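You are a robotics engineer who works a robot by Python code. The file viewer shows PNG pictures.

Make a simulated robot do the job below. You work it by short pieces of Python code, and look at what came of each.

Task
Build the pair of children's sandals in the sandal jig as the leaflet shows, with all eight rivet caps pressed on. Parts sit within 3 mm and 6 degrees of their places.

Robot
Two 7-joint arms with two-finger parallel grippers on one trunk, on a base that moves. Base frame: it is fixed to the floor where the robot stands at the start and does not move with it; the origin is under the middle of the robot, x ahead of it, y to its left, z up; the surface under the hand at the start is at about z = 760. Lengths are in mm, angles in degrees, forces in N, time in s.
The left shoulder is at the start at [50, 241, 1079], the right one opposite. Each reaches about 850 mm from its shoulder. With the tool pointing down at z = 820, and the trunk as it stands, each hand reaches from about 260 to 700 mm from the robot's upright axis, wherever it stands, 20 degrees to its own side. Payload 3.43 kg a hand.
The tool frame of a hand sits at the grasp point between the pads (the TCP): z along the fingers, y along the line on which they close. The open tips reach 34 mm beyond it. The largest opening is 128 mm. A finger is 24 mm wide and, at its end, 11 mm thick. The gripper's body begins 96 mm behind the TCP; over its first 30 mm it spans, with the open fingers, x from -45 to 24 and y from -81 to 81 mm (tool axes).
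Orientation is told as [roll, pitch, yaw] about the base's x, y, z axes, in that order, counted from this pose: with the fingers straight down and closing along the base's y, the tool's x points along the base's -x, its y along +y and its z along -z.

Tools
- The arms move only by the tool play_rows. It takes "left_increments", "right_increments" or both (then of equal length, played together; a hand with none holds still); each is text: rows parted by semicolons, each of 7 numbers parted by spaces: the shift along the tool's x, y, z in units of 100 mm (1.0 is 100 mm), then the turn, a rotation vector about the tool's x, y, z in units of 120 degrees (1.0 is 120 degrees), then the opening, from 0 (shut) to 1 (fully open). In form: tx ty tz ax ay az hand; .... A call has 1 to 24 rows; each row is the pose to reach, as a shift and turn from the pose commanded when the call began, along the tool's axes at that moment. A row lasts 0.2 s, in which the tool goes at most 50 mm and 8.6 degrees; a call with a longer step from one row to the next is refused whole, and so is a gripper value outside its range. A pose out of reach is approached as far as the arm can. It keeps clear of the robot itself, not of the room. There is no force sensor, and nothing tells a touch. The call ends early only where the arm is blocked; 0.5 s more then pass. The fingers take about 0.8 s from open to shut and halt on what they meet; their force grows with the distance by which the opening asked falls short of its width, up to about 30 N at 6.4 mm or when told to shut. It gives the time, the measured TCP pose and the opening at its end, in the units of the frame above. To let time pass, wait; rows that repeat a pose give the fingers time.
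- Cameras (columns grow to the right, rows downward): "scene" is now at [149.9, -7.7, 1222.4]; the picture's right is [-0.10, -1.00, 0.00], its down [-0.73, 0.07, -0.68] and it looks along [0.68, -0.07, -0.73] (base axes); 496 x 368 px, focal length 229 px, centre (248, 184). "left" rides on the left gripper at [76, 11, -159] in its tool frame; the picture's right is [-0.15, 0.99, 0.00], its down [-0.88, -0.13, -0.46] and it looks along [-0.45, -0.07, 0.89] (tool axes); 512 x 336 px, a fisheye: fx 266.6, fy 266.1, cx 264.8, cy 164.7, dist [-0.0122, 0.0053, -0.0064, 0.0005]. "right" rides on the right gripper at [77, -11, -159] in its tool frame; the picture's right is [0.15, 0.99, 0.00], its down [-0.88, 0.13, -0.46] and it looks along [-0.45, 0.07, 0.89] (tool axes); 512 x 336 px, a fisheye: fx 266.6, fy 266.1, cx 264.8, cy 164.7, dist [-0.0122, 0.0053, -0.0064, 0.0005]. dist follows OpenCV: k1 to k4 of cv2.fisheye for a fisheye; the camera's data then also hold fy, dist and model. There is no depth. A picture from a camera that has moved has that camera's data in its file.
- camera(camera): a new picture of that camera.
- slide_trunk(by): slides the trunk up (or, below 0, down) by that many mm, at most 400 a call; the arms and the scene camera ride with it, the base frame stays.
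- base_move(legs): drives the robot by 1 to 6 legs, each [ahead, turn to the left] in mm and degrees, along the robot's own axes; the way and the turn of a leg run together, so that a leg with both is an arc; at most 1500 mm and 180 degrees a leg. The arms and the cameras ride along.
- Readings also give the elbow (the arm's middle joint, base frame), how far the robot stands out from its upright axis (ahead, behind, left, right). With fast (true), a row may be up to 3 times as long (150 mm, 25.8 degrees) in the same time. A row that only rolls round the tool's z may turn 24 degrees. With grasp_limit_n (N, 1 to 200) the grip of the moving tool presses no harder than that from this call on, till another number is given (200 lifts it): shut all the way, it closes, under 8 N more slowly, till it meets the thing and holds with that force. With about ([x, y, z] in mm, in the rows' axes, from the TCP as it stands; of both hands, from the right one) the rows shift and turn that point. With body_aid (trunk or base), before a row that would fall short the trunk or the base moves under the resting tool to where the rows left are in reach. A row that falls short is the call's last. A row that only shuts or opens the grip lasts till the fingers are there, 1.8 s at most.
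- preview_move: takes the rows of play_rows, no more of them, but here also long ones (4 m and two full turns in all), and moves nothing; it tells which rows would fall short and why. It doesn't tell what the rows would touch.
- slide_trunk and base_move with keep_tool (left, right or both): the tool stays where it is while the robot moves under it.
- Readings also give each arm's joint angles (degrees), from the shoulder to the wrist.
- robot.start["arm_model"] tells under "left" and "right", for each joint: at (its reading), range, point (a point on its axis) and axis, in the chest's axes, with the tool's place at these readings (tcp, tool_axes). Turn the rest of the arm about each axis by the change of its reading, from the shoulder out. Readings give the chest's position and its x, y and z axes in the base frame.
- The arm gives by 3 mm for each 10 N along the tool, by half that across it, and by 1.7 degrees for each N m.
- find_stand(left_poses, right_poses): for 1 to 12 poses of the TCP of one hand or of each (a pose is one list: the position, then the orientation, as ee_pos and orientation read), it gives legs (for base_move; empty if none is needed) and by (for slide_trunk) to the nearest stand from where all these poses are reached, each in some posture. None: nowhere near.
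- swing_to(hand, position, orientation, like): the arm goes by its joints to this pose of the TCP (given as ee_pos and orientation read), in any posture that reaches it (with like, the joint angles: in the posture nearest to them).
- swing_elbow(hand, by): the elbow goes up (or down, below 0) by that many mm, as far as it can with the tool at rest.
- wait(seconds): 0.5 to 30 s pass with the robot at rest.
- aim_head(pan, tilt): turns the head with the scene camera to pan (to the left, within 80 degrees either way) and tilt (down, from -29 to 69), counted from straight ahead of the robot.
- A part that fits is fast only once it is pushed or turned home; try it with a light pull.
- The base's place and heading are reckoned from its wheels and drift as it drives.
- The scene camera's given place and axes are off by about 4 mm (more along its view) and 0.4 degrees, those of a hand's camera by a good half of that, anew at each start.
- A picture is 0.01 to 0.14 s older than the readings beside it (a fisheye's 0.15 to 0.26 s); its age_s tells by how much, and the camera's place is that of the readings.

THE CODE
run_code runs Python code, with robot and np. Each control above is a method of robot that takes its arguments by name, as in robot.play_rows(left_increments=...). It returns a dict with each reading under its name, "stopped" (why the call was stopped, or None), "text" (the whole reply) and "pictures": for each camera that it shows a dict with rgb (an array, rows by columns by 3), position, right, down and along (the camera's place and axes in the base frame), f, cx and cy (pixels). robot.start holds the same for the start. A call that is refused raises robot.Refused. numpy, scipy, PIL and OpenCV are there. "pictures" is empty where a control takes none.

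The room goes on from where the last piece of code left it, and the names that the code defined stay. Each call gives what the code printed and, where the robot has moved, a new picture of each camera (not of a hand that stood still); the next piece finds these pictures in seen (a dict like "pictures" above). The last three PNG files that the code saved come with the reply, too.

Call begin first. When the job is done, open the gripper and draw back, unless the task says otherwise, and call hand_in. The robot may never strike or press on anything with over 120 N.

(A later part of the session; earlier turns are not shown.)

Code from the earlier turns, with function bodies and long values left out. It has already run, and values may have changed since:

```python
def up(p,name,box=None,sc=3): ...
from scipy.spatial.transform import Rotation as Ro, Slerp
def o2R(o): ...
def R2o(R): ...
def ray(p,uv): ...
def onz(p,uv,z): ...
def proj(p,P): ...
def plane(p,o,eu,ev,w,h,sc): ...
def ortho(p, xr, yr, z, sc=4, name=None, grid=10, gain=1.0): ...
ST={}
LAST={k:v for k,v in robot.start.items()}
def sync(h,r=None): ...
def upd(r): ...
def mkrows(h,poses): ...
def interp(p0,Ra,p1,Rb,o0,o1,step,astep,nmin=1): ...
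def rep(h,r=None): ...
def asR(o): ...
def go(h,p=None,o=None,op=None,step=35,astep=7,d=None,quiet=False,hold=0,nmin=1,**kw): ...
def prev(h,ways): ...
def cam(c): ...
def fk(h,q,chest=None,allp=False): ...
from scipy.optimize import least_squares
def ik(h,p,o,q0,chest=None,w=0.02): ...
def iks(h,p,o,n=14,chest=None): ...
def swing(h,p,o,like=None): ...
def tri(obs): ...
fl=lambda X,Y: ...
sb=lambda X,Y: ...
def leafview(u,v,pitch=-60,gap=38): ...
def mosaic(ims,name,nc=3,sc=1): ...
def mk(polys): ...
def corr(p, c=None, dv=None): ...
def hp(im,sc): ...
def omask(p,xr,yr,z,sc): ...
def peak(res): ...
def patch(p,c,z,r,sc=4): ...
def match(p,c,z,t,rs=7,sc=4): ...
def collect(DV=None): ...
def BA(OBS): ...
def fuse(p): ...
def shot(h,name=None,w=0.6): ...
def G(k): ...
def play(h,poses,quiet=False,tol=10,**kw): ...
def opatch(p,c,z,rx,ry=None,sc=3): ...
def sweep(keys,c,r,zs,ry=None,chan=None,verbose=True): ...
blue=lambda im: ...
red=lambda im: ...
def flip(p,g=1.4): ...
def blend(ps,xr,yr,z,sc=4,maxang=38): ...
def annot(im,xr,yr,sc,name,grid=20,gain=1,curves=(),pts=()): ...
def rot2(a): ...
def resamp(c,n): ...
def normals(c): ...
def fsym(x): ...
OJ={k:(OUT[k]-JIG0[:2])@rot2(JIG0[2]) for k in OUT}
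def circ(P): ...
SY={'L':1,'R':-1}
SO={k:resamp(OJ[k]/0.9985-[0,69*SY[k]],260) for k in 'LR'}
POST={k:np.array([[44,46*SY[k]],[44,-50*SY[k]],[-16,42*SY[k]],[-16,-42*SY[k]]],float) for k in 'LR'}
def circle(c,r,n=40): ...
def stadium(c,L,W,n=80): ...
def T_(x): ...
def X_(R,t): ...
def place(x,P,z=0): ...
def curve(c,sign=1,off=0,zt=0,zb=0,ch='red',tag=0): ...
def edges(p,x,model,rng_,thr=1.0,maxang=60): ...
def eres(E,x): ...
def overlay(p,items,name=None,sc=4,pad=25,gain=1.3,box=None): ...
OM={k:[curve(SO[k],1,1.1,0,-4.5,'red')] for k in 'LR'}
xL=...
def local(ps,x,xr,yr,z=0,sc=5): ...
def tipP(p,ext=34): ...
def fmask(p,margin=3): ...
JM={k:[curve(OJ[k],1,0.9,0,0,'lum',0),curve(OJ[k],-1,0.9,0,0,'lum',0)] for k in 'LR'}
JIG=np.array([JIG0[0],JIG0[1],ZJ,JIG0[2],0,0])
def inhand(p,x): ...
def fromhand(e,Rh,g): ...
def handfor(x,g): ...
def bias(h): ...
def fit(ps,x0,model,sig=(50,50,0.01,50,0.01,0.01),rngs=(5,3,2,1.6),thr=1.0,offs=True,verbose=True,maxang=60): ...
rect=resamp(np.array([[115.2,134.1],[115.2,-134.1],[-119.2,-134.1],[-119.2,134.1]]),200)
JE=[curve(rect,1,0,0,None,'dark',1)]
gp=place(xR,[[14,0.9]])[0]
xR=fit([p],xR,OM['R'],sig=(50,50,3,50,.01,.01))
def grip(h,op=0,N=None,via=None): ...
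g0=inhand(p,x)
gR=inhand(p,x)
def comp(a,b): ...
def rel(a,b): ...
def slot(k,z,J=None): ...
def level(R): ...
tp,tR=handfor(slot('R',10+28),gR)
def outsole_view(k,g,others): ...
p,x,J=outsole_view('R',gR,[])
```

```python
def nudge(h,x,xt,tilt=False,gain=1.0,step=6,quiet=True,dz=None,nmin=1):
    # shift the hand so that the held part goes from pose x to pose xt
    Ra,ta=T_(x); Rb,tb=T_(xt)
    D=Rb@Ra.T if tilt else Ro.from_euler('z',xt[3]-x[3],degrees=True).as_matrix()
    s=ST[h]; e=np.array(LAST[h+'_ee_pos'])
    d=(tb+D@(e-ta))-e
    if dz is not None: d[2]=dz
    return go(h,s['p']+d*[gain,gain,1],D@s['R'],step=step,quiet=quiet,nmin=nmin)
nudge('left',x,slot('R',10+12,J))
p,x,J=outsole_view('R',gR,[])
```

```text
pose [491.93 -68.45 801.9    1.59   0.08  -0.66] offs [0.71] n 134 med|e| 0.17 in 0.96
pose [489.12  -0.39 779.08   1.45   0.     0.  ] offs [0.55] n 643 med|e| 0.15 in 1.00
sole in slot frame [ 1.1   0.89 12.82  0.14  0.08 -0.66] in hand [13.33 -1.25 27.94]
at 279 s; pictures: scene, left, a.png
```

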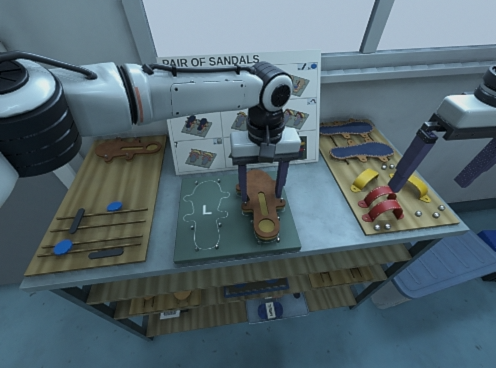

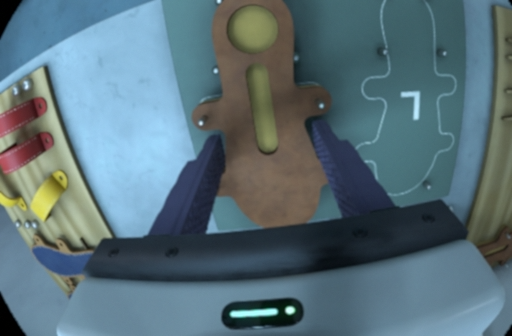

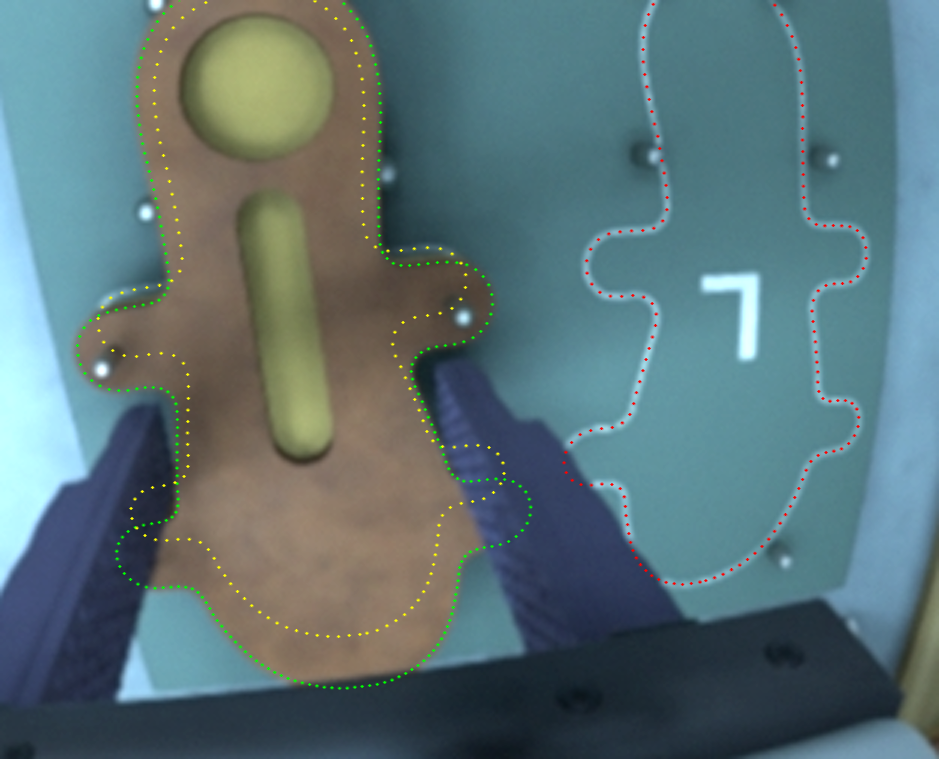

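```python
for i in range(3):
    c0=ST['left']['p'].copy()
    nudge('left',x,slot('R',10+11,J))
    print('cmd delta',ST['left']['p']-c0,'chest',LAST['chest position'])
    p,x,J=outsole_view('R',gR,[])
```

```text
cmd delta [-1.07 -0.95 -1.82] chest [-0.4, -0.0, 1087.0]
pose [491.77 -69.31 798.98   1.58   0.1   -0.49] offs [0.7] n 125 med|e| 0.18 in 0.96
pose [490.03   0.03 777.97   1.52   0.     0.  ] offs [0.55] n 639 med|e| 0.16 in 0.99
sole in slot frame [-0.1  -0.36 11.02  0.06  0.1  -0.49] in hand [12.84 -1.23 27.85]
cmd delta [ 0.09  0.35 -0.02] chest [-0.4, -0.0, 1087.0]
pose [491.77 -69.34 798.89   1.58   0.12  -0.39] offs [0.67] n 127 med|e| 0.19 in 0.97
pose [489.94   0.06 778.12   1.5    0.     0.  ] offs [0.55] n 642 med|e| 0.15 in 0.99
sole in slot frame [ 0.02 -0.43 10.78  0.08  0.12 -0.39] in hand [12.79 -1.21 27.79]
cmd delta [-0.03  0.41  0.22] chest [-0.4, -0.0, 1087.0]
pose [491.49 -67.94 799.52   1.52   0.18  -0.43] offs [0.63] n 129 med|e| 0.17 in 0.95
pose [489.45   0.37 778.78   1.39   0.     0.  ] offs [0.54] n 639 med|e| 0.16 in 1.00
sole in slot frame [ 0.38  0.66 10.74  0.13  0.18 -0.43] in hand [13.17 -1.1  27.87]
at 282 s; pictures: scene, a.png
```

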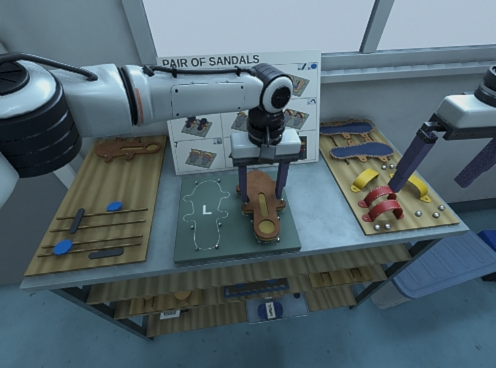

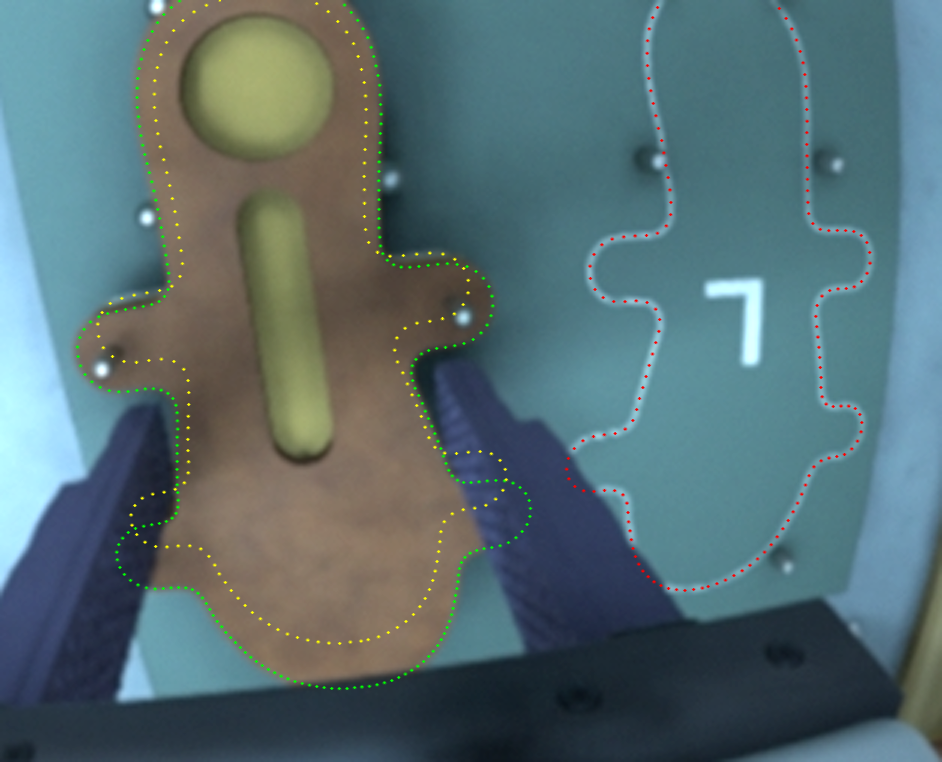

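```python
nudge('left',x,slot('R',10+5,J),gain=0.7,step=3)
p,x,J=outsole_view('R',gR,[])
nudge('left',x,slot('R',10+0.3,J),gain=0.7,step=2,quiet=False)
p,x,J=outsole_view('R',gR,[])
```

```text
pose [491.47 -68.71 793.62   1.02   0.02  -0.78] offs [0.86] n 121 med|e| 0.14 in 0.95
pose [490.08  -0.2  778.77   1.44   0.    -0.  ] offs [0.52] n 640 med|e| 0.16 in 0.99
sole in slot frame [-0.33  0.47  4.86 -0.42  0.02 -0.78] in hand [12.98 -1.   27.96]
left pos [503.1 -66.9 816.4] ori [0.1, 0.0, 1.7] open 71.2 err [-1.38  0.95 -1.34] J [95.2, -6.5, -106.5, 59.1, 103.4, -78.2, 65.1] elb [354.9, 184.8, 1108.8]
pose [491.21 -68.39 788.21   1.57   0.     0.05] offs [1.] n 119 med|e| 0.17 in 0.93
pose [489.77   0.22 778.54   1.47   0.     0.  ] offs [0.5] n 646 med|e| 0.15 in 0.99
sole in slot frame [-0.32  0.37 -0.33  0.11  0.    0.05] in hand [12.77 -0.95 28.03]
at 285 s; pictures: scene, left, a.png
```

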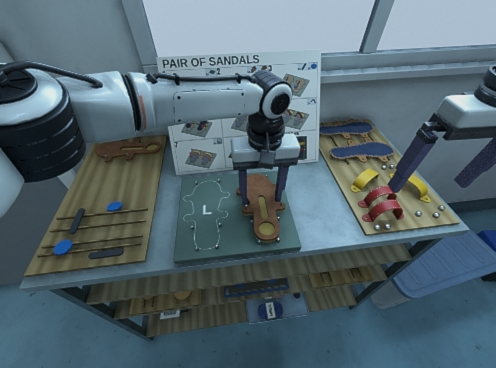

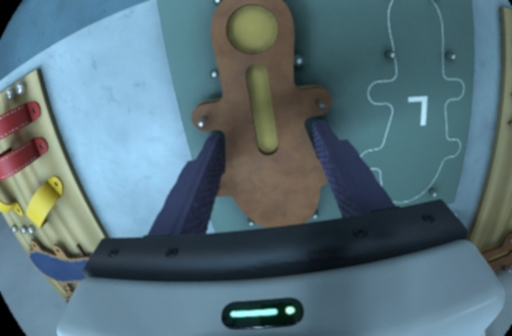

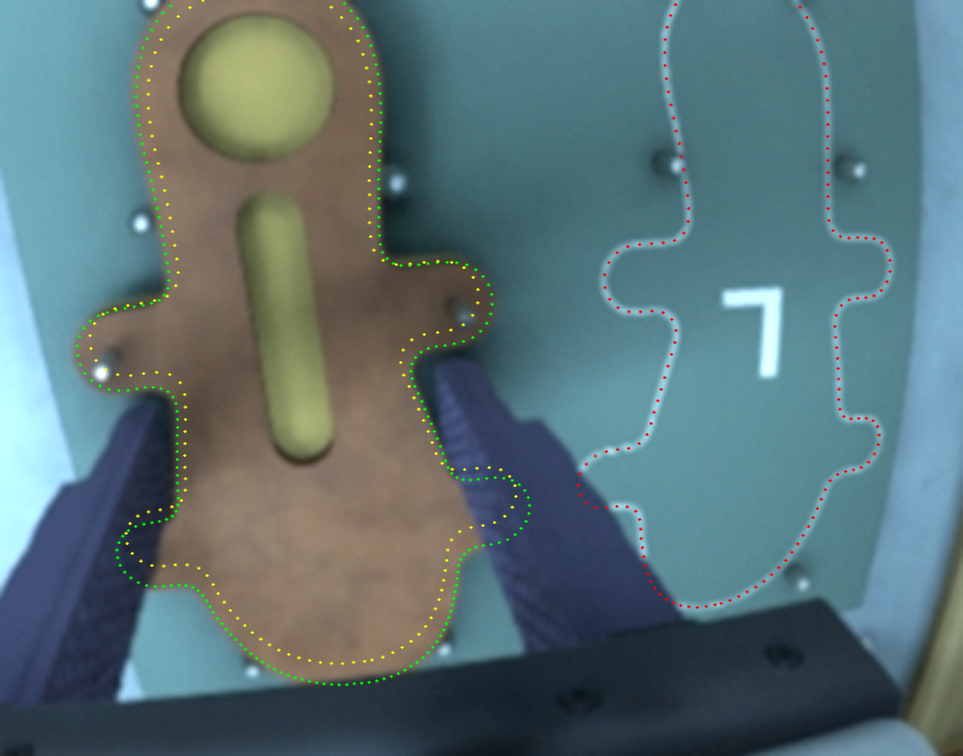

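```python
grip('left',86)
go('left',d=[0,0,50],step=12,quiet=True)
p=shot('left','pR1'); xOR=fit([p],slot('R',10),OM['R']); J=fit([dict(p,occl=[place(xOR,OM['R'][0]['P'])])],JIG,JM['L'],sig=(10,10,1,5,.01,.01),rngs=(4,2,1.2)); print(rel(slot('R',10,J),xOR))
overlay(p,[place(xOR,OM['R'][0]['P'])],'b.png',sc=3)
go('left',[480,300,880],[0,0,0],quiet=True)
xL[2]=779.7
def tiptarget(tip,R): return np.array(tip)-R[:,2]*34
pp=place(xL,POST['L'][[0,2]]); print(pp)
dv=pp[0]-pp[1]; yw=np.degrees(np.arctan2(dv[1],dv[0]))-90; print(yw)
Rg=o2R([0,-25,yw]); tip=pp.mean(0)+[3,0,0]; tip[2]=786.3
prev('left',[(tiptarget(tip+[0,0,35],Rg),Rg),(tiptarget(tip,Rg),Rg)])
go('left',tiptarget(tip+[-40,0,50],Rg),Rg,op=84,quiet=True)
go('left',tiptarget(tip+[0,0,25],Rg),Rg,step=15)
p=shot('left'); xL=fit([p],xL,OM['L'])
overlay(p,[place(xL,OM['L'][0]['P']),place(xL,POST['L'],12),tipP(p)],'a.png');
```

```text
left opening 86.2
pose [490.51 -68.08 788.58   1.43  -0.    -0.  ] offs [0.37] n 223 med|e| 0.19 in 0.96
pose [489.69   0.03 778.19   1.35   0.    -0.  ] offs [0.66] n 607 med|e| 0.11 in 1.00
[-0.78  0.88  0.39  0.08 -0.   -0.  ]
[[703.89 363.57 779.7 ]
 [705.72 303.46 779.7 ]]
1.7438467530624848
every row is in reach
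left pos [693.  332.4 842.1] ori [-0.1, -25.0, 1.8] open 84.3 err [-0.45 -0.68 -0.01] J [95.7, 36.9, -108.4, 58.7, 91.2, -56.7, 25.8] elb [310.8, 411.5, 1105.8]
pose [748.76 318.35 779.7   88.09   0.    -0.  ] offs [0.38] n 151 med|e| 0.36 in 0.82
at 295 s; pictures: scene, left, b.png, a.png
```

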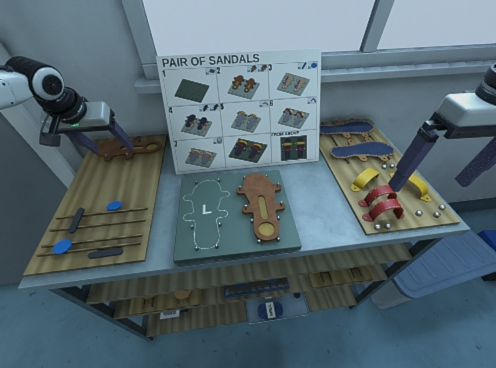

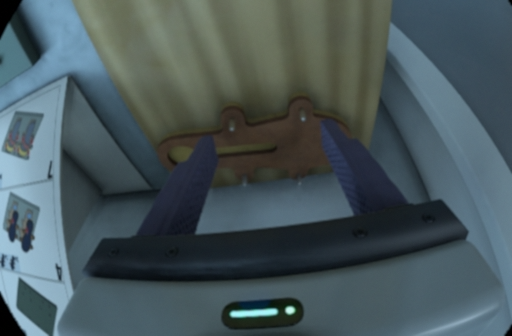

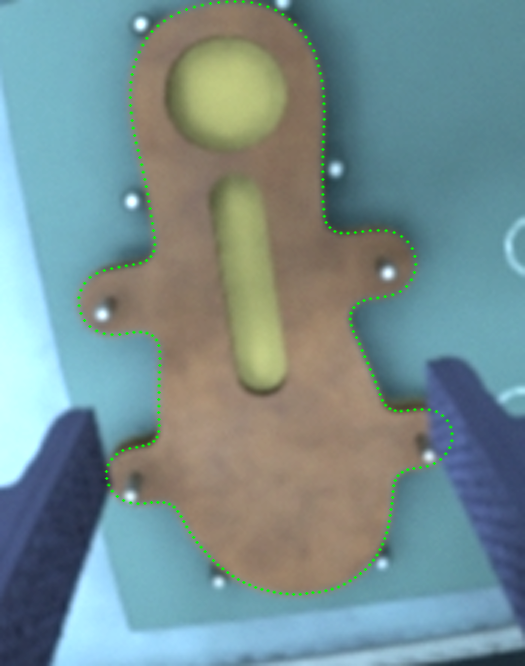

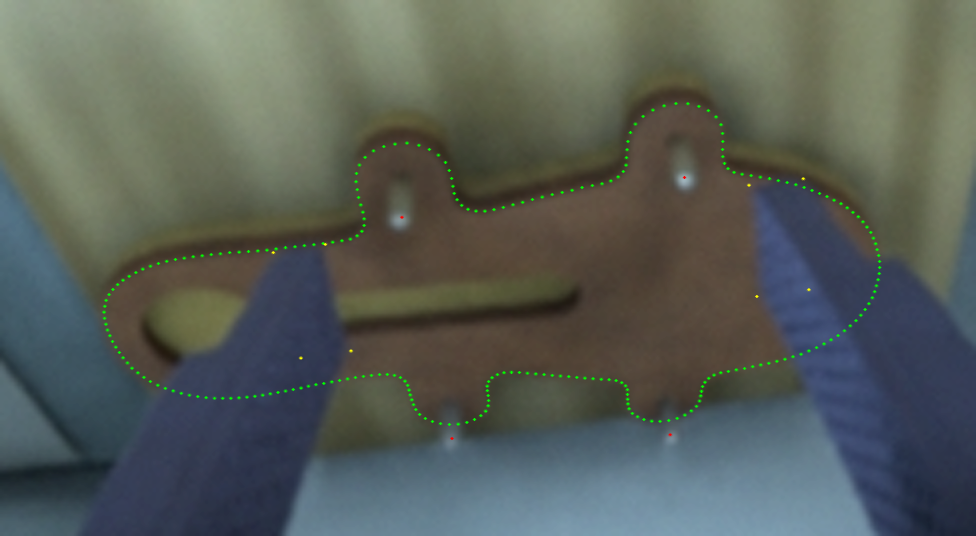

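```python
pp=place(xL,POST['L'][[0,2]]); tip=pp.mean(0)+[3,0,0]; tip[2]=786.5
go('left',d=tiptarget(tip,Rg)-p['ee'],step=7)
p=shot('left'); print(p['ee']+o2R(p['eo'])[:,2]*34,tip)
grip('left',0,8)
p=shot('left'); xL=fit([p],xL,OM['L'])
overlay(p,[place(xL,OM['L'][0]['P']),place(xL,POST['L'],12),tipP(p)],'a.png',gain=1.6);
```

```text
left pos [692.7 334.5 818. ] ori [0.0, -25.0, 1.8] open 84.3 err [-1.85  0.27  0.23] J [92.9, 36.5, -108.2, 57.6, 90.2, -54.4, 25.8] elb [309.1, 410.8, 1091.9]
[706.94 334.46 787.59] [708.25 333.81 786.5 ]
left opening 64.7
pose [748.35 318.65 779.7   87.7    0.    -0.  ] offs [0.29] n 117 med|e| 0.39 in 0.74
at 300 s; pictures: scene, left, a.png
```

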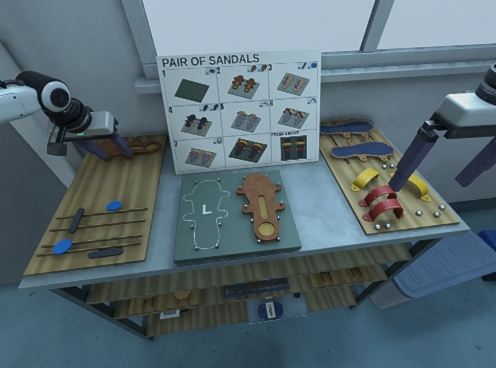

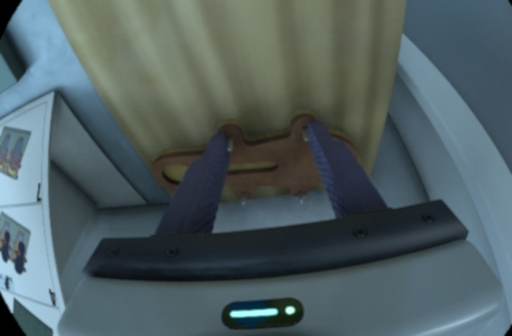

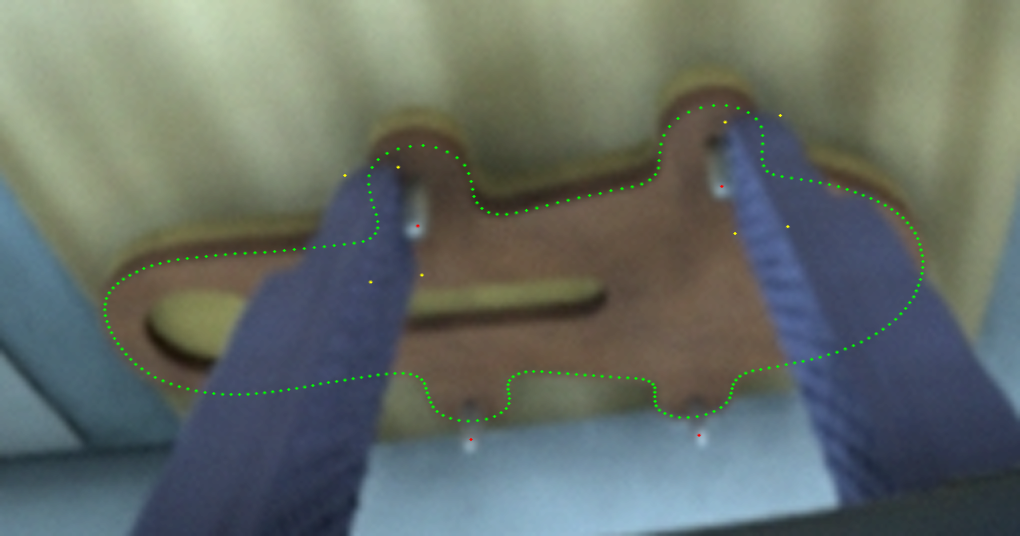

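```python
go('left',d=[-128,-2,0.3],step=10)
grip('left',82)
go('left',d=[0,0,50],step=15,quiet=True)
xL=xL+[-128,-2,0,0,0,0]
gp=place(xL,[[14,-0.9]])[0]
go('left',[gp[0]-10,gp[1],875],[0,0,0],quiet=True)
go('left',[gp[0],gp[1],860],[0,0,xL[3]],op=90)
p=shot('left'); xL=fit([p],xL,OM['L'],rngs=(8,5,3,2,1.6))
overlay(p,[place(xL,OM['L'][0]['P']),tipP(p)],'a.png');
```

```text
left pos [565.8 332.  816.4] ori [-0.1, -25.2, 1.9] open 64.7 err [-0.75 -0.23 -1.67] J [99.9, 57.9, -114.1, 98.2, 73.6, -55.8, 49.1] elb [229.5, 493.6, 1113.8]
left opening 81.6
left pos [621.2 330.9 859.3] ori [0.0, 0.0, 87.6] open 89.4 err [-0.61  0.3  -0.7 ] J [99.7, 29.6, -113.7, 45.6, 109.2, -82.7, 100.6] elb [324.0, 379.9, 1126.2]
pose [620.14 317.18 779.7   87.93   0.    -0.  ] offs [0.1] n 225 med|e| 0.28 in 0.89
at 310 s; pictures: scene, left, a.png
```

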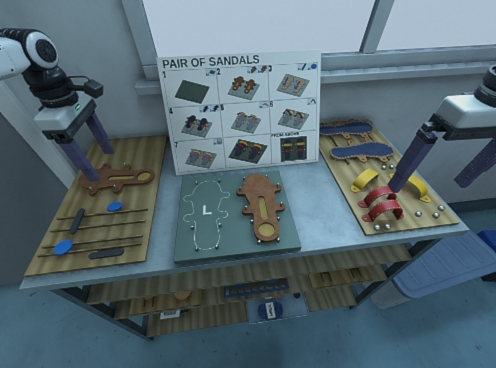

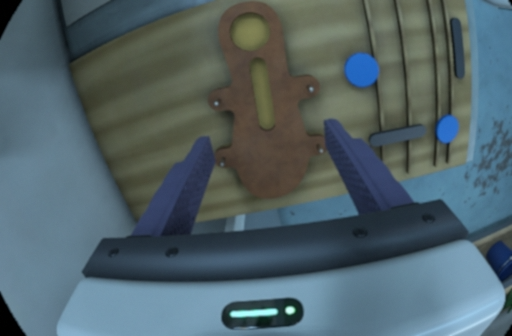

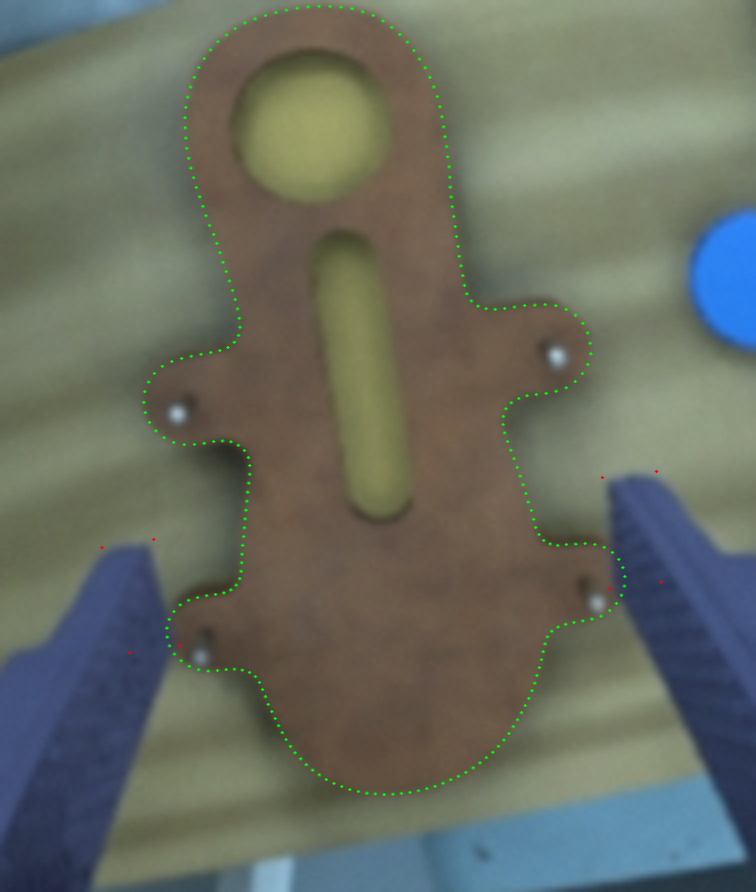

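```python
gp=place(xL,[[14,-0.9]])[0]
go('left',d=[gp[0]-p['ee'][0],gp[1]-p['ee'][1],825-p['ee'][2]],op=88,step=15,quiet=True)
p=shot('left'); xL=fit([p],xL,OM['L']); gp=place(xL,[[14,-0.9]])[0]
go('left',d=[gp[0]-p['ee'][0],gp[1]-p['ee'][1],806-p['ee'][2]],step=8)
p=shot('left'); xL=fit([p],xL,OM['L'],sig=(50,50,3,50,.01,.01)); g0=inhand(p,xL); print(g0[1])
assert np.abs(g0[1]-[14,0.9,26.5]).max()<2.5
grip('left',0,20)
go('left',d=[0,0,50],step=12,quiet=True)
p=shot('left'); x=fit([p],fromhand(p['ee'],o2R(p['eo']),g0),OM['L'],sig=(50,50,3,50,3,3)); gL=inhand(p,x); print(gL[1],LAST['left_opening'])
assert 68<LAST['left_opening']<74
go('left',[510,300,865],None,quiet=True)
tp,tR=handfor(slot('L',10+28),gL)
go('left',[tp[0],200,865],level(tR),quiet=True)
go('left',tp,level(tR))
def outsole_view(k,g,others):
    p=shot('left'); x=fit([p],fromhand(p['ee'],o2R(p['eo']),g),OM[k],sig=(5,5,0.5,5,.5,.5))
    q=dict(p,occl=[place(x,OM[k][0]['P']),place(x,OM[k][0]['P'],-10)])
    xr=fit([q],xOR,OM['R'],sig=(10,10,1,5,.01,.01),rngs=(4,2,1.6))
    J1=comp(xr,rel(xOR,JIGR)); 
    q['occl']=q['occl']+[place(xr,OM['R'][0]['P'])]
    J=fit([q],J1,JE,sig=(10,10,.3,5,.01,.01),rngs=(3,2),offs=False)
    print('via R sole',rel(slot(k,10,J1),x),'via edges',rel(slot(k,10,J),x),'in hand',inhand(p,x)[1])
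    overlay(p,[place(x,OM[k][0]['P']),place(J1,OJ['L'][::3]),place(xr,OM['R'][0]['P']),place(J1,rect)],'a.png',sc=3)
    return p,x,J1
JIGR=J.copy()
p,x,J=outsole_view('L',gL,[])
```

```text
pose [620.58 317.52 779.7   87.91   0.    -0.  ] offs [0.14] n 214 med|e| 0.26 in 0.91
left pos [623. 330. 806.] ori [0.1, 0.0, 87.6] open 89.5 err [ 0.31 -1.5  -0.06] J [93.5, 28.8, -112.6, 43.5, 107.5, -78.1, 99.9] elb [328.5, 374.3, 1098.0]
pose [620.17 317.44 779.41  87.94   0.    -0.  ] offs [0.42] n 183 med|e| 0.29 in 0.91
[13.56  1.1  26.78]
left opening 72.1
pose [619.94 315.77 828.91  88.02   0.23   0.42] offs [-0.27] n 136 med|e| 0.18 in 0.96
[14.72  1.32 26.08] 72.1
left pos [501.9  66.4 843. ] ori [0.3, -0.1, 1.2] open 72.1 err [-0.85 -1.1   0.2 ] J [100.4, 17.5, -107.5, 82.6, 101.7, -77.4, 63.4] elb [347.6, 318.0, 1136.7]
pose [487.42  67.99 816.69   1.28   0.32   0.25] offs [0.3] n 130 med|e| 0.19 in 0.97
pose [490.31 -69.29 789.52   1.43   0.    -0.  ] offs [0.18] n 187 med|e| 0.26 in 0.87
pose [489.18   0.2  778.59   1.2    0.    -0.  ] offs [ 0. -0.] n 78 med|e| 0.20 in 0.97
via R sole [-0.44  0.19 27.56 -0.07  0.32  0.25] via edges [-0.34 -1.19 28.1   0.08  0.32  0.25] in hand [14.38  1.35 26.14]
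at 324 s; pictures: scene, left, a.png
```

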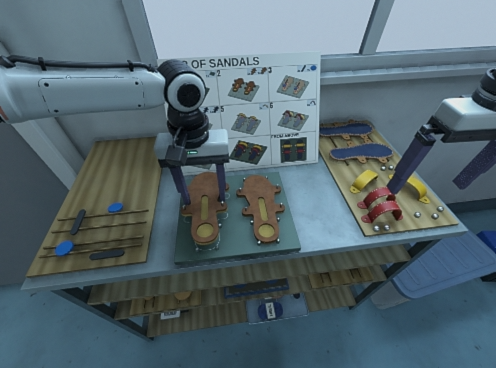

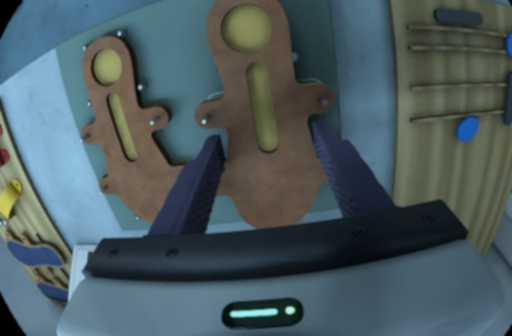

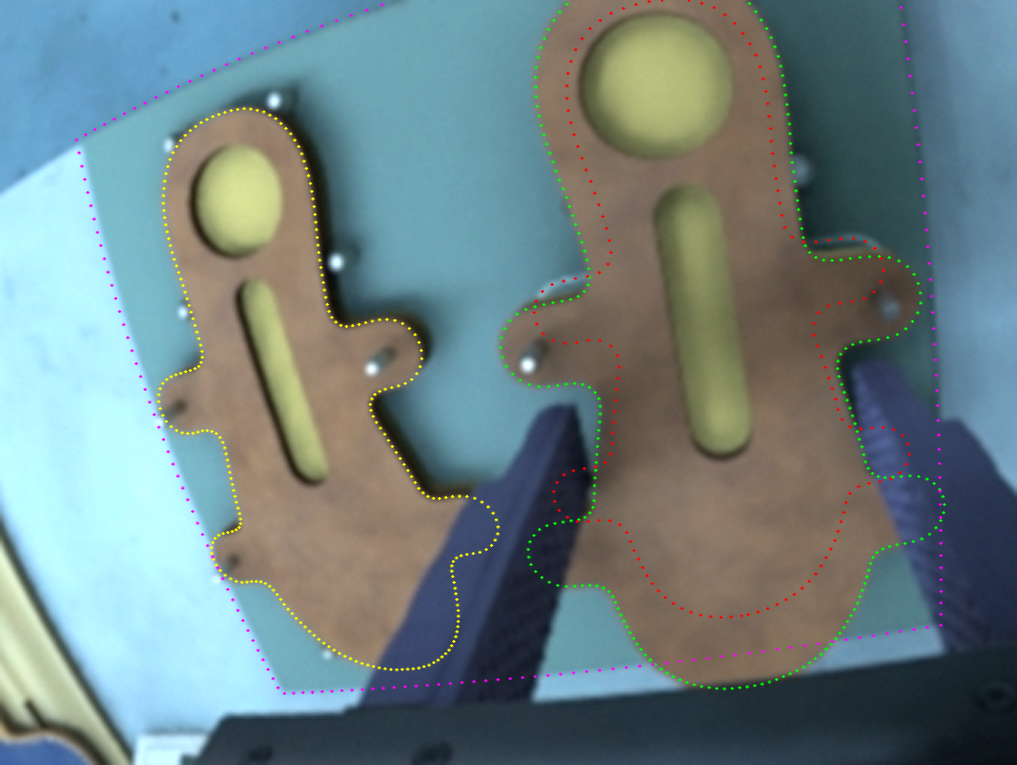

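```python
def outsole_view(k,g,others):
    p=shot('left'); x=fit([p],fromhand(p['ee'],o2R(p['eo']),g),OM[k],sig=(5,5,0.5,5,.5,.5),verbose=False)
    q=dict(p,occl=[place(x,OM[k][0]['P']),place(x,OM[k][0]['P'],-10)])
    xr=fit([q],xOR,OM['R'],sig=(10,10,.3,5,.01,.01),rngs=(4,2,1.6),verbose=False)
    J1=comp(xr,rel(xOR,JIGR)); 
    q['occl']=q['occl']+[place(xr,OM['R'][0]['P'])]
    J=fit([q],JIG,JE,sig=(10,10,.3,5,.01,.01),rngs=(3,2),offs=False,verbose=False)
    Jm=(J+J1+JIG)/3
    print('via R',rel(slot(k,10,J1),x)[:4],'via edges',rel(slot(k,10,J),x)[:4],'mean',rel(slot(k,10,Jm),x),'in hand',inhand(p,x)[1])
    overlay(p,[place(x,OM[k][0]['P']),place(Jm,OJ['L'][::3]),place(xr,OM['R'][0]['P']),place(Jm,rect)],'a.png',sc=3)
    return p,x,Jm
p,x,J=outsole_view('L',gL,[])
for hgt,stp in ((12,6),(10,6),(5,3),(0.3,2)):
    nudge('left',x,slot('L',10+hgt,J),gain=0.7,step=stp)
    p,x,J=outsole_view('L',gL,[])
rep('left')
```

```text
via R [-0.59  0.92 28.44  0.01] via edges [-0.25 -0.94 28.31  0.13] mean [-0.54 -0.13 28.32 -0.01  0.27  0.2 ] in hand [14.37  1.39 26.15]
via R [ 0.1   0.4  11.89 -0.1 ] via edges [ 0.4  -1.37 12.12  0.04] mean [ 0.13 -0.67 11.89 -0.09  0.4   0.18] in hand [14.46  1.13 26.1 ]
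via R [0.1  1.68 9.8  0.03] via edges [ 0.53 -0.18 10.12  0.16] mean [0.3  0.63 9.83 0.02 0.48 0.13] in hand [14.25  1.31 26.01]
via R [0.18 1.76 5.13 0.01] via edges [ 0.68 -0.32  5.22  0.11] mean [0.38 0.53 5.11 0.02 0.45 0.16] in hand [14.4   1.19 26.11]
via R [ 0.44  0.6   0.24 -0.01] via edges [ 0.82 -1.2   0.73  0.08] mean [ 0.67 -0.22  0.32  0.02  0.5   0.06] in hand [14.39  1.51 26.21]
left pos [503.2  66.8 814.2] ori [0.1, -0.1, 1.0] open 72.1 err [ 0.63 -0.46 -0.75] J [97.5, 17.3, -108.4, 82.0, 99.5, -75.1, 63.5] elb [350.5, 315.2, 1126.1]
at 330 s; pictures: scene, left, a.png
```

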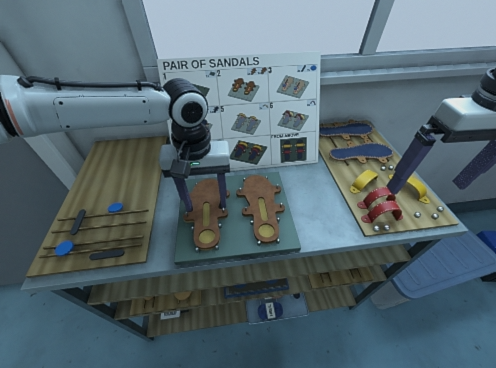

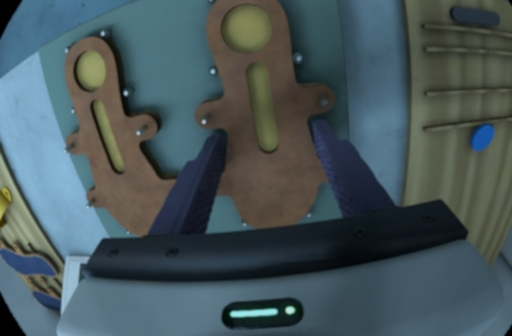

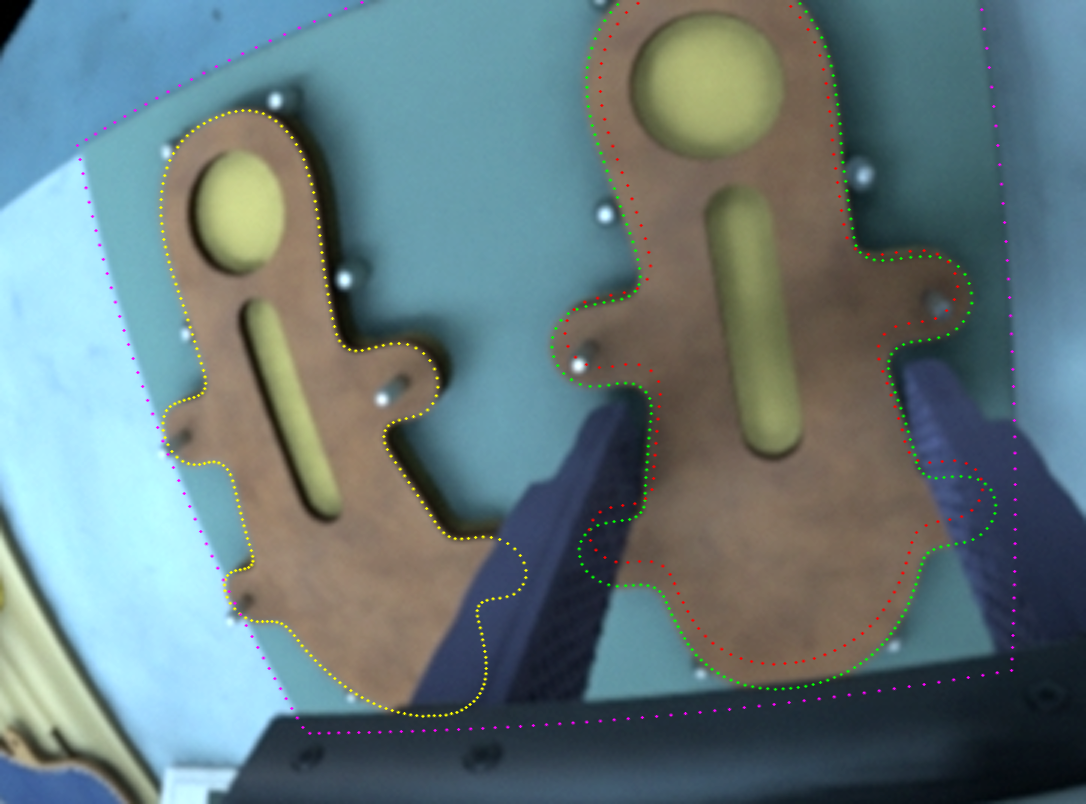

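```python
go('left',d=[0,0,-0.6],quiet=True)
grip('left',86)
go('left',d=[0,0,60],step=12,quiet=True)
go('left',[440,330,900],[0,0,0],op=128,quiet=True)
go('right',[470,-150,900],[0,0,0],op=128,quiet=True)
V=[([505,-68,860],[0,0,0]),([505,66,860],[0,0,0]),([490,66,860],[0,0,90]),([490,-40,860],[0,0,90]),([490,-70,860],[0,0,-90]),([490,30,860],[0,0,-90])]
for i,(pp,oo) in enumerate(V):
    go('right',pp,oo,quiet=True); shot('right','os%d'%i)
go('right',[440,-330,920],[0,0,0],quiet=True)
PS=[G('os%d'%i) for i in range(6)]
XO={}
for k in 'LR':
    XO[k]=fit(PS,slot(k,10),OM[k],sig=(10,10,3,5,2,2),maxang=45); print(k,rel(slot(k,10),XO[k]))
ims=[annot(local([PS[i]],XO[k],(-110,110),(-65,65),sc=5),(-110,110),(-65,65),5,None,10,1.2,[OM[k][0]['P']],POST[k]) for k,i in (('L',1),('R',0))]
mosaic(ims,'a.png',nc=2)
for k in 'LR':
    x=fit(PS,comp(XO[k],[-74,-2.2*SY[k],0,0]),[curve(circle([0,0],18,60),-1,0,0,-4.5,'red')],sig=(5,5,.01,.01,.01,.01),rngs=(3,2),maxang=40); print('heel',rel(XO[k],x))
    x=fit(PS,comp(XO[k],[-14,-0.7*SY[k],0,0]),[curve(stadium([0,0],72,16),-1,0,0,-4.5,'red')],sig=(5,5,.01,3,.01,.01),rngs=(3,2),maxang=40); print('slot',rel(XO[k],x))
```

```text
left opening 85.9
pose [488.93  68.32 789.56   1.55  -0.45  -0.16] offs [0.36] n 1058 med|e| 0.32 in 0.84
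L [ 0.68 -0.15  0.98  0.1  -0.45 -0.16]
pose [491.25 -68.66 789.78   1.67   0.34  -0.13] offs [0.18] n 1099 med|e| 0.29 in 0.90
R [-0.48  0.85  1.2   0.21  0.34 -0.13]
pose [415.02  63.28 789.37   1.55  -0.45  -0.16] offs [0.2] n 245 med|e| 0.27 in 0.89
heel [-74.01  -3.04  -0.01   0.     0.     0.  ]
pose [475.08  66.78 789.53   1.51  -0.45  -0.16] offs [0.16] n 374 med|e| 0.35 in 0.80
slot [-13.88  -1.17  -0.    -0.04   0.     0.  ]
pose [417.48 -67.8  789.63   1.67   0.34  -0.13] offs [0.36] n 273 med|e| 0.21 in 0.97
heel [-73.72   3.01  -0.01  -0.    -0.     0.  ]
pose [477.56 -68.21 789.76   1.6    0.34  -0.13] offs [0.16] n 400 med|e| 0.23 in 0.88
slot [-13.67   0.85  -0.    -0.08  -0.    -0.  ]
at 357 s; pictures: scene, right, left, a.png
```

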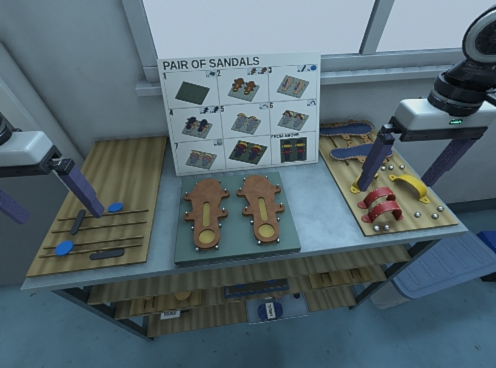

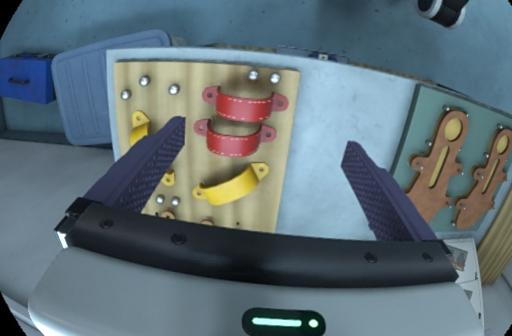

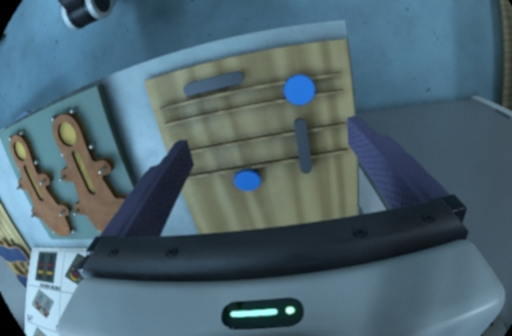

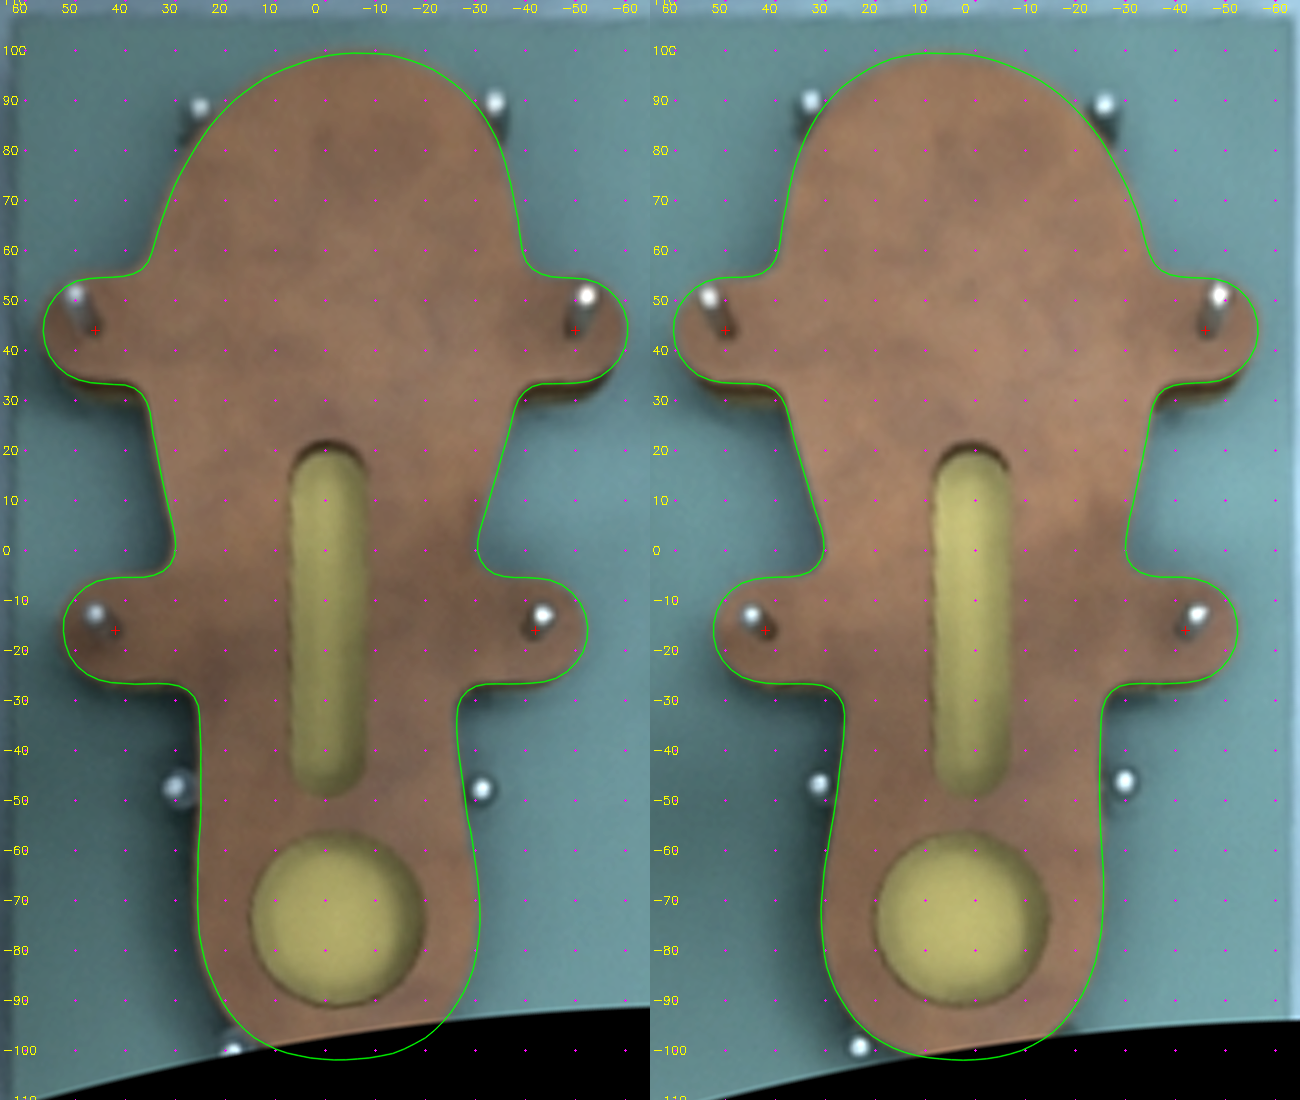

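```python
HEEL={k:np.array([-73.9,-3.0*SY[k]]) for k in 'LR'}; SLOT={k:np.array([-13.8,-1.0*SY[k]]) for k in 'LR'}
OM={k:[curve(SO[k],1,1.1,0,-4.5,'red',0),curve(circle(HEEL[k],17.9,50),-1,0,0,-4.5,'red',0),curve(stadium(SLOT[k],71.8,15.8,70),-1,0,0,-4.5,'red',0)] for k in 'LR'}
PADM=[curve(circle([0,0],17,60),1,0,0,-4,'blue')]
SHM=[curve(stadium([0,0],69.5,13.5,80),1,0,0,-4,'blue')]
PB=[G(k) for k in ('bl0','bl1','bl5','bl6','bl7','bl8','ol0','ol3','ol4')]
xPA=fit(PB,[420,367,780,0],PADM,sig=(9,9,4,.01,10,10),maxang=70)
xPB=fit(PB,[524,292,777,0,0,10],PADM,sig=(9,9,4,.01,10,10),maxang=70)
xSA=fit(PB,[485,366,780,-2],SHM,sig=(9,9,4,9,.01,2),maxang=70)
xSB=fit(PB,[398,276,774,92],SHM,sig=(9,9,4,9,.01,2),maxang=70)
ims=[]
for v in ('ol0','ol3','ol4'):
    ims.append(overlay(G(v),[place(x,M[0]['P'],z) for x,M in ((xPA,PADM),(xPB,PADM),(xSA,SHM),(xSB,SHM)) for z in (0,-4)],sc=5,box=(110,0,400,130))[::-1,::-1])
mosaic(ims[1:],'a.png',nc=1)
def meas(h):
    p=shot(h,w=0.5); return p['ee']
def touch(h,zs):
    out=[]
    for z in zs:
        s=ST[h]['p'].copy(); s[2]=z; go(h,s,step=3,quiet=True); e=meas(h); out.append((z,e[2],e[2]-z))
    print(np.array(out).T); return np.array(out)
go('left',[451,300,830],[0,0,2],op=0,quiet=True)
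go('left',[451,300,809],step=6,quiet=True)
t1=touch('left',[808,807,806,805,804,803,802,801,800,801,802.5,804,806])
go('left',d=[0,0,45],step=12,quiet=True)
```

```text
pose [419.66 367.61 780.44  -0.     1.8    2.48] offs [0.01] n 381 med|e| 0.47 in 0.72
pose [523.86 293.3  777.88  -0.    -1.04  11.32] offs [-0.19] n 416 med|e| 0.45 in 0.71
pose [486.72 365.84 780.29   2.61   0.     0.64] offs [-0.09] n 518 med|e| 0.51 in 0.64
pose [399.75 275.28 775.26  93.92  -0.     0.53] offs [-0.04] n 430 med|e| 0.37 in 0.78
[[808.   807.   806.   805.   804.   803.   802.   801.   800.   801.   802.5  804.   806.  ]
 [807.82 806.72 805.97 805.12 803.67 803.22 803.21 803.4  803.45 803.45 803.9  804.61 805.51]
 [ -0.18  -0.28  -0.03   0.12  -0.33   0.22   1.21   2.4    3.45   2.45   1.4    0.61  -0.49]]
at 374 s; pictures: scene, left, a.png
```

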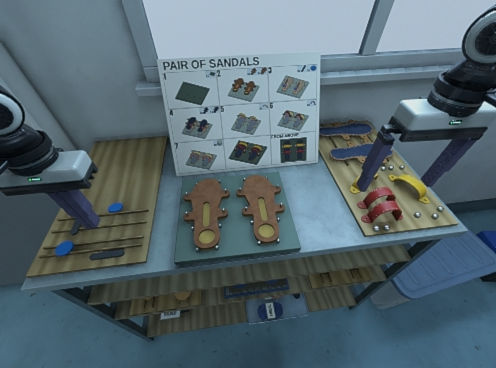

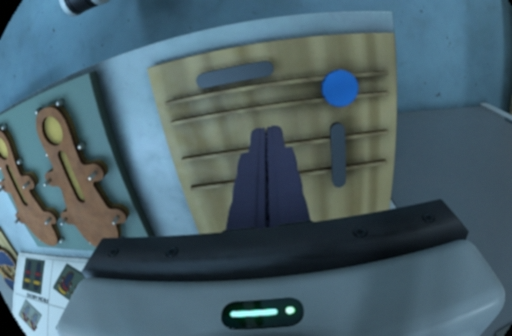

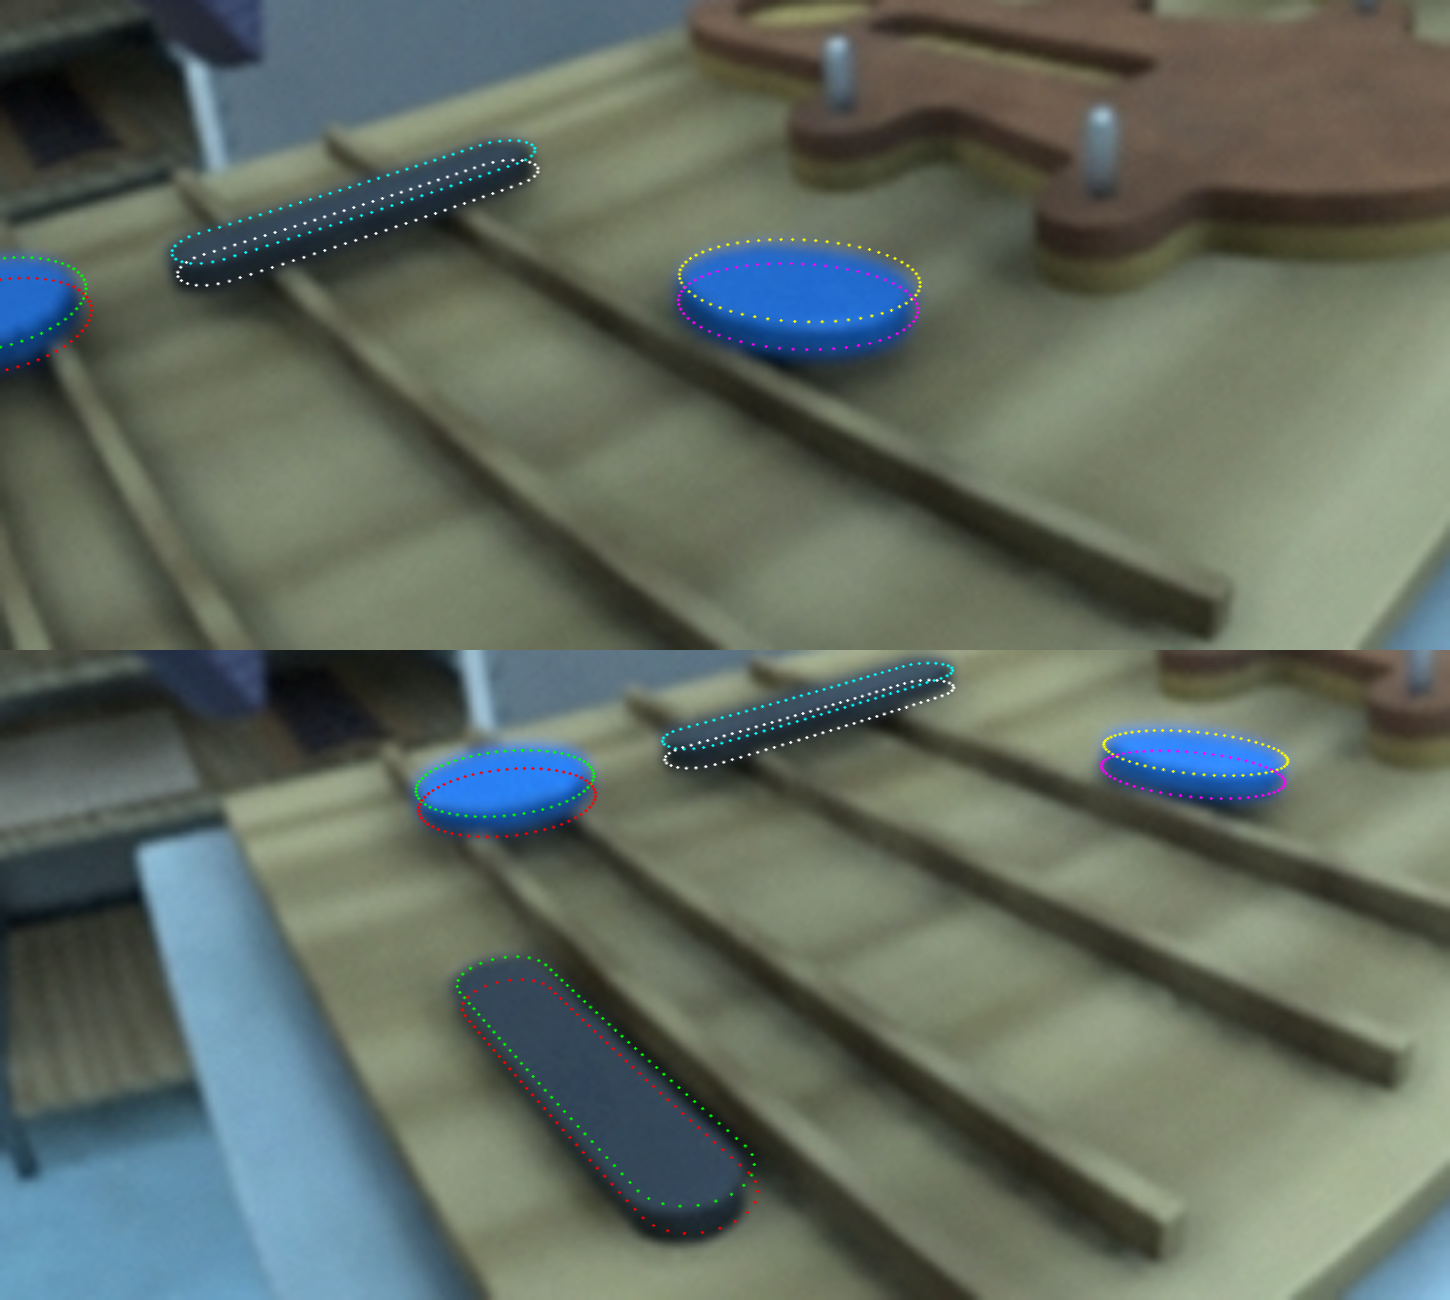

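```python
PADM=[curve(circle([0,0],17,60),1,0,0,-4.5,'blue')]
SHM=[curve(stadium([0,0],69.5,13.5,80),1,0,0,-4.5,'blue')]
def moveby(h,p,target,R=None,step=8,op=None,quiet=True):
    # move so that the measured TCP (from picture p) gets to target
    if R is not None:
        R=asR(R)@o2R(p['eo']).T@ST[h]['R']
    return go(h,o=R,d=np.array(target)-p['ee'],step=step,op=op,quiet=quiet)
def setz(h,z,tol=0.45,n=3):
    for i in range(n):
        p=shot(h,w=0.5)
        if abs(p['ee'][2]-z)<tol: break
        go(h,d=[0,0,(z-p['ee'][2])*0.8],step=3,quiet=True)
    else: p=shot(h,w=0.5)
    print('z',p['ee'][2]); return p
xSA[2]=780; xSA[4:]=0
go('left',[xSA[0],xSA[1],835],[0,0,xSA[3]],op=30,quiet=True)
p=shot('left'); xSA=fit([p],xSA,SHM)
moveby('left',p,[xSA[0],xSA[1],818],[0,0,xSA[3]])
p=shot('left'); xSA=fit([p],xSA,SHM)
moveby('left',p,[xSA[0],xSA[1],811.2],step=4)
p=setz('left',811.2); xSA=fit([p],xSA,SHM); g0=inhand(p,xSA); print(g0[1])
overlay(p,[place(xSA,SHM[0]['P']),tipP(p)],'a.png',sc=6);
```

```text
pose [486.56 366.82 780.     2.5    0.     0.  ] offs [0.02] n 79 med|e| 0.23 in 0.90
pose [487.02 366.88 780.     2.66   0.     0.  ] offs [0.19] n 79 med|e| 0.26 in 0.80
z 812.2852634397458
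pose [487.75 365.3  780.     2.99   0.     0.  ] offs [0.5] n 75 med|e| 0.20 in 0.89
[-0.06 -0.56 32.28]
at 381 s; pictures: scene, left, a.png
```

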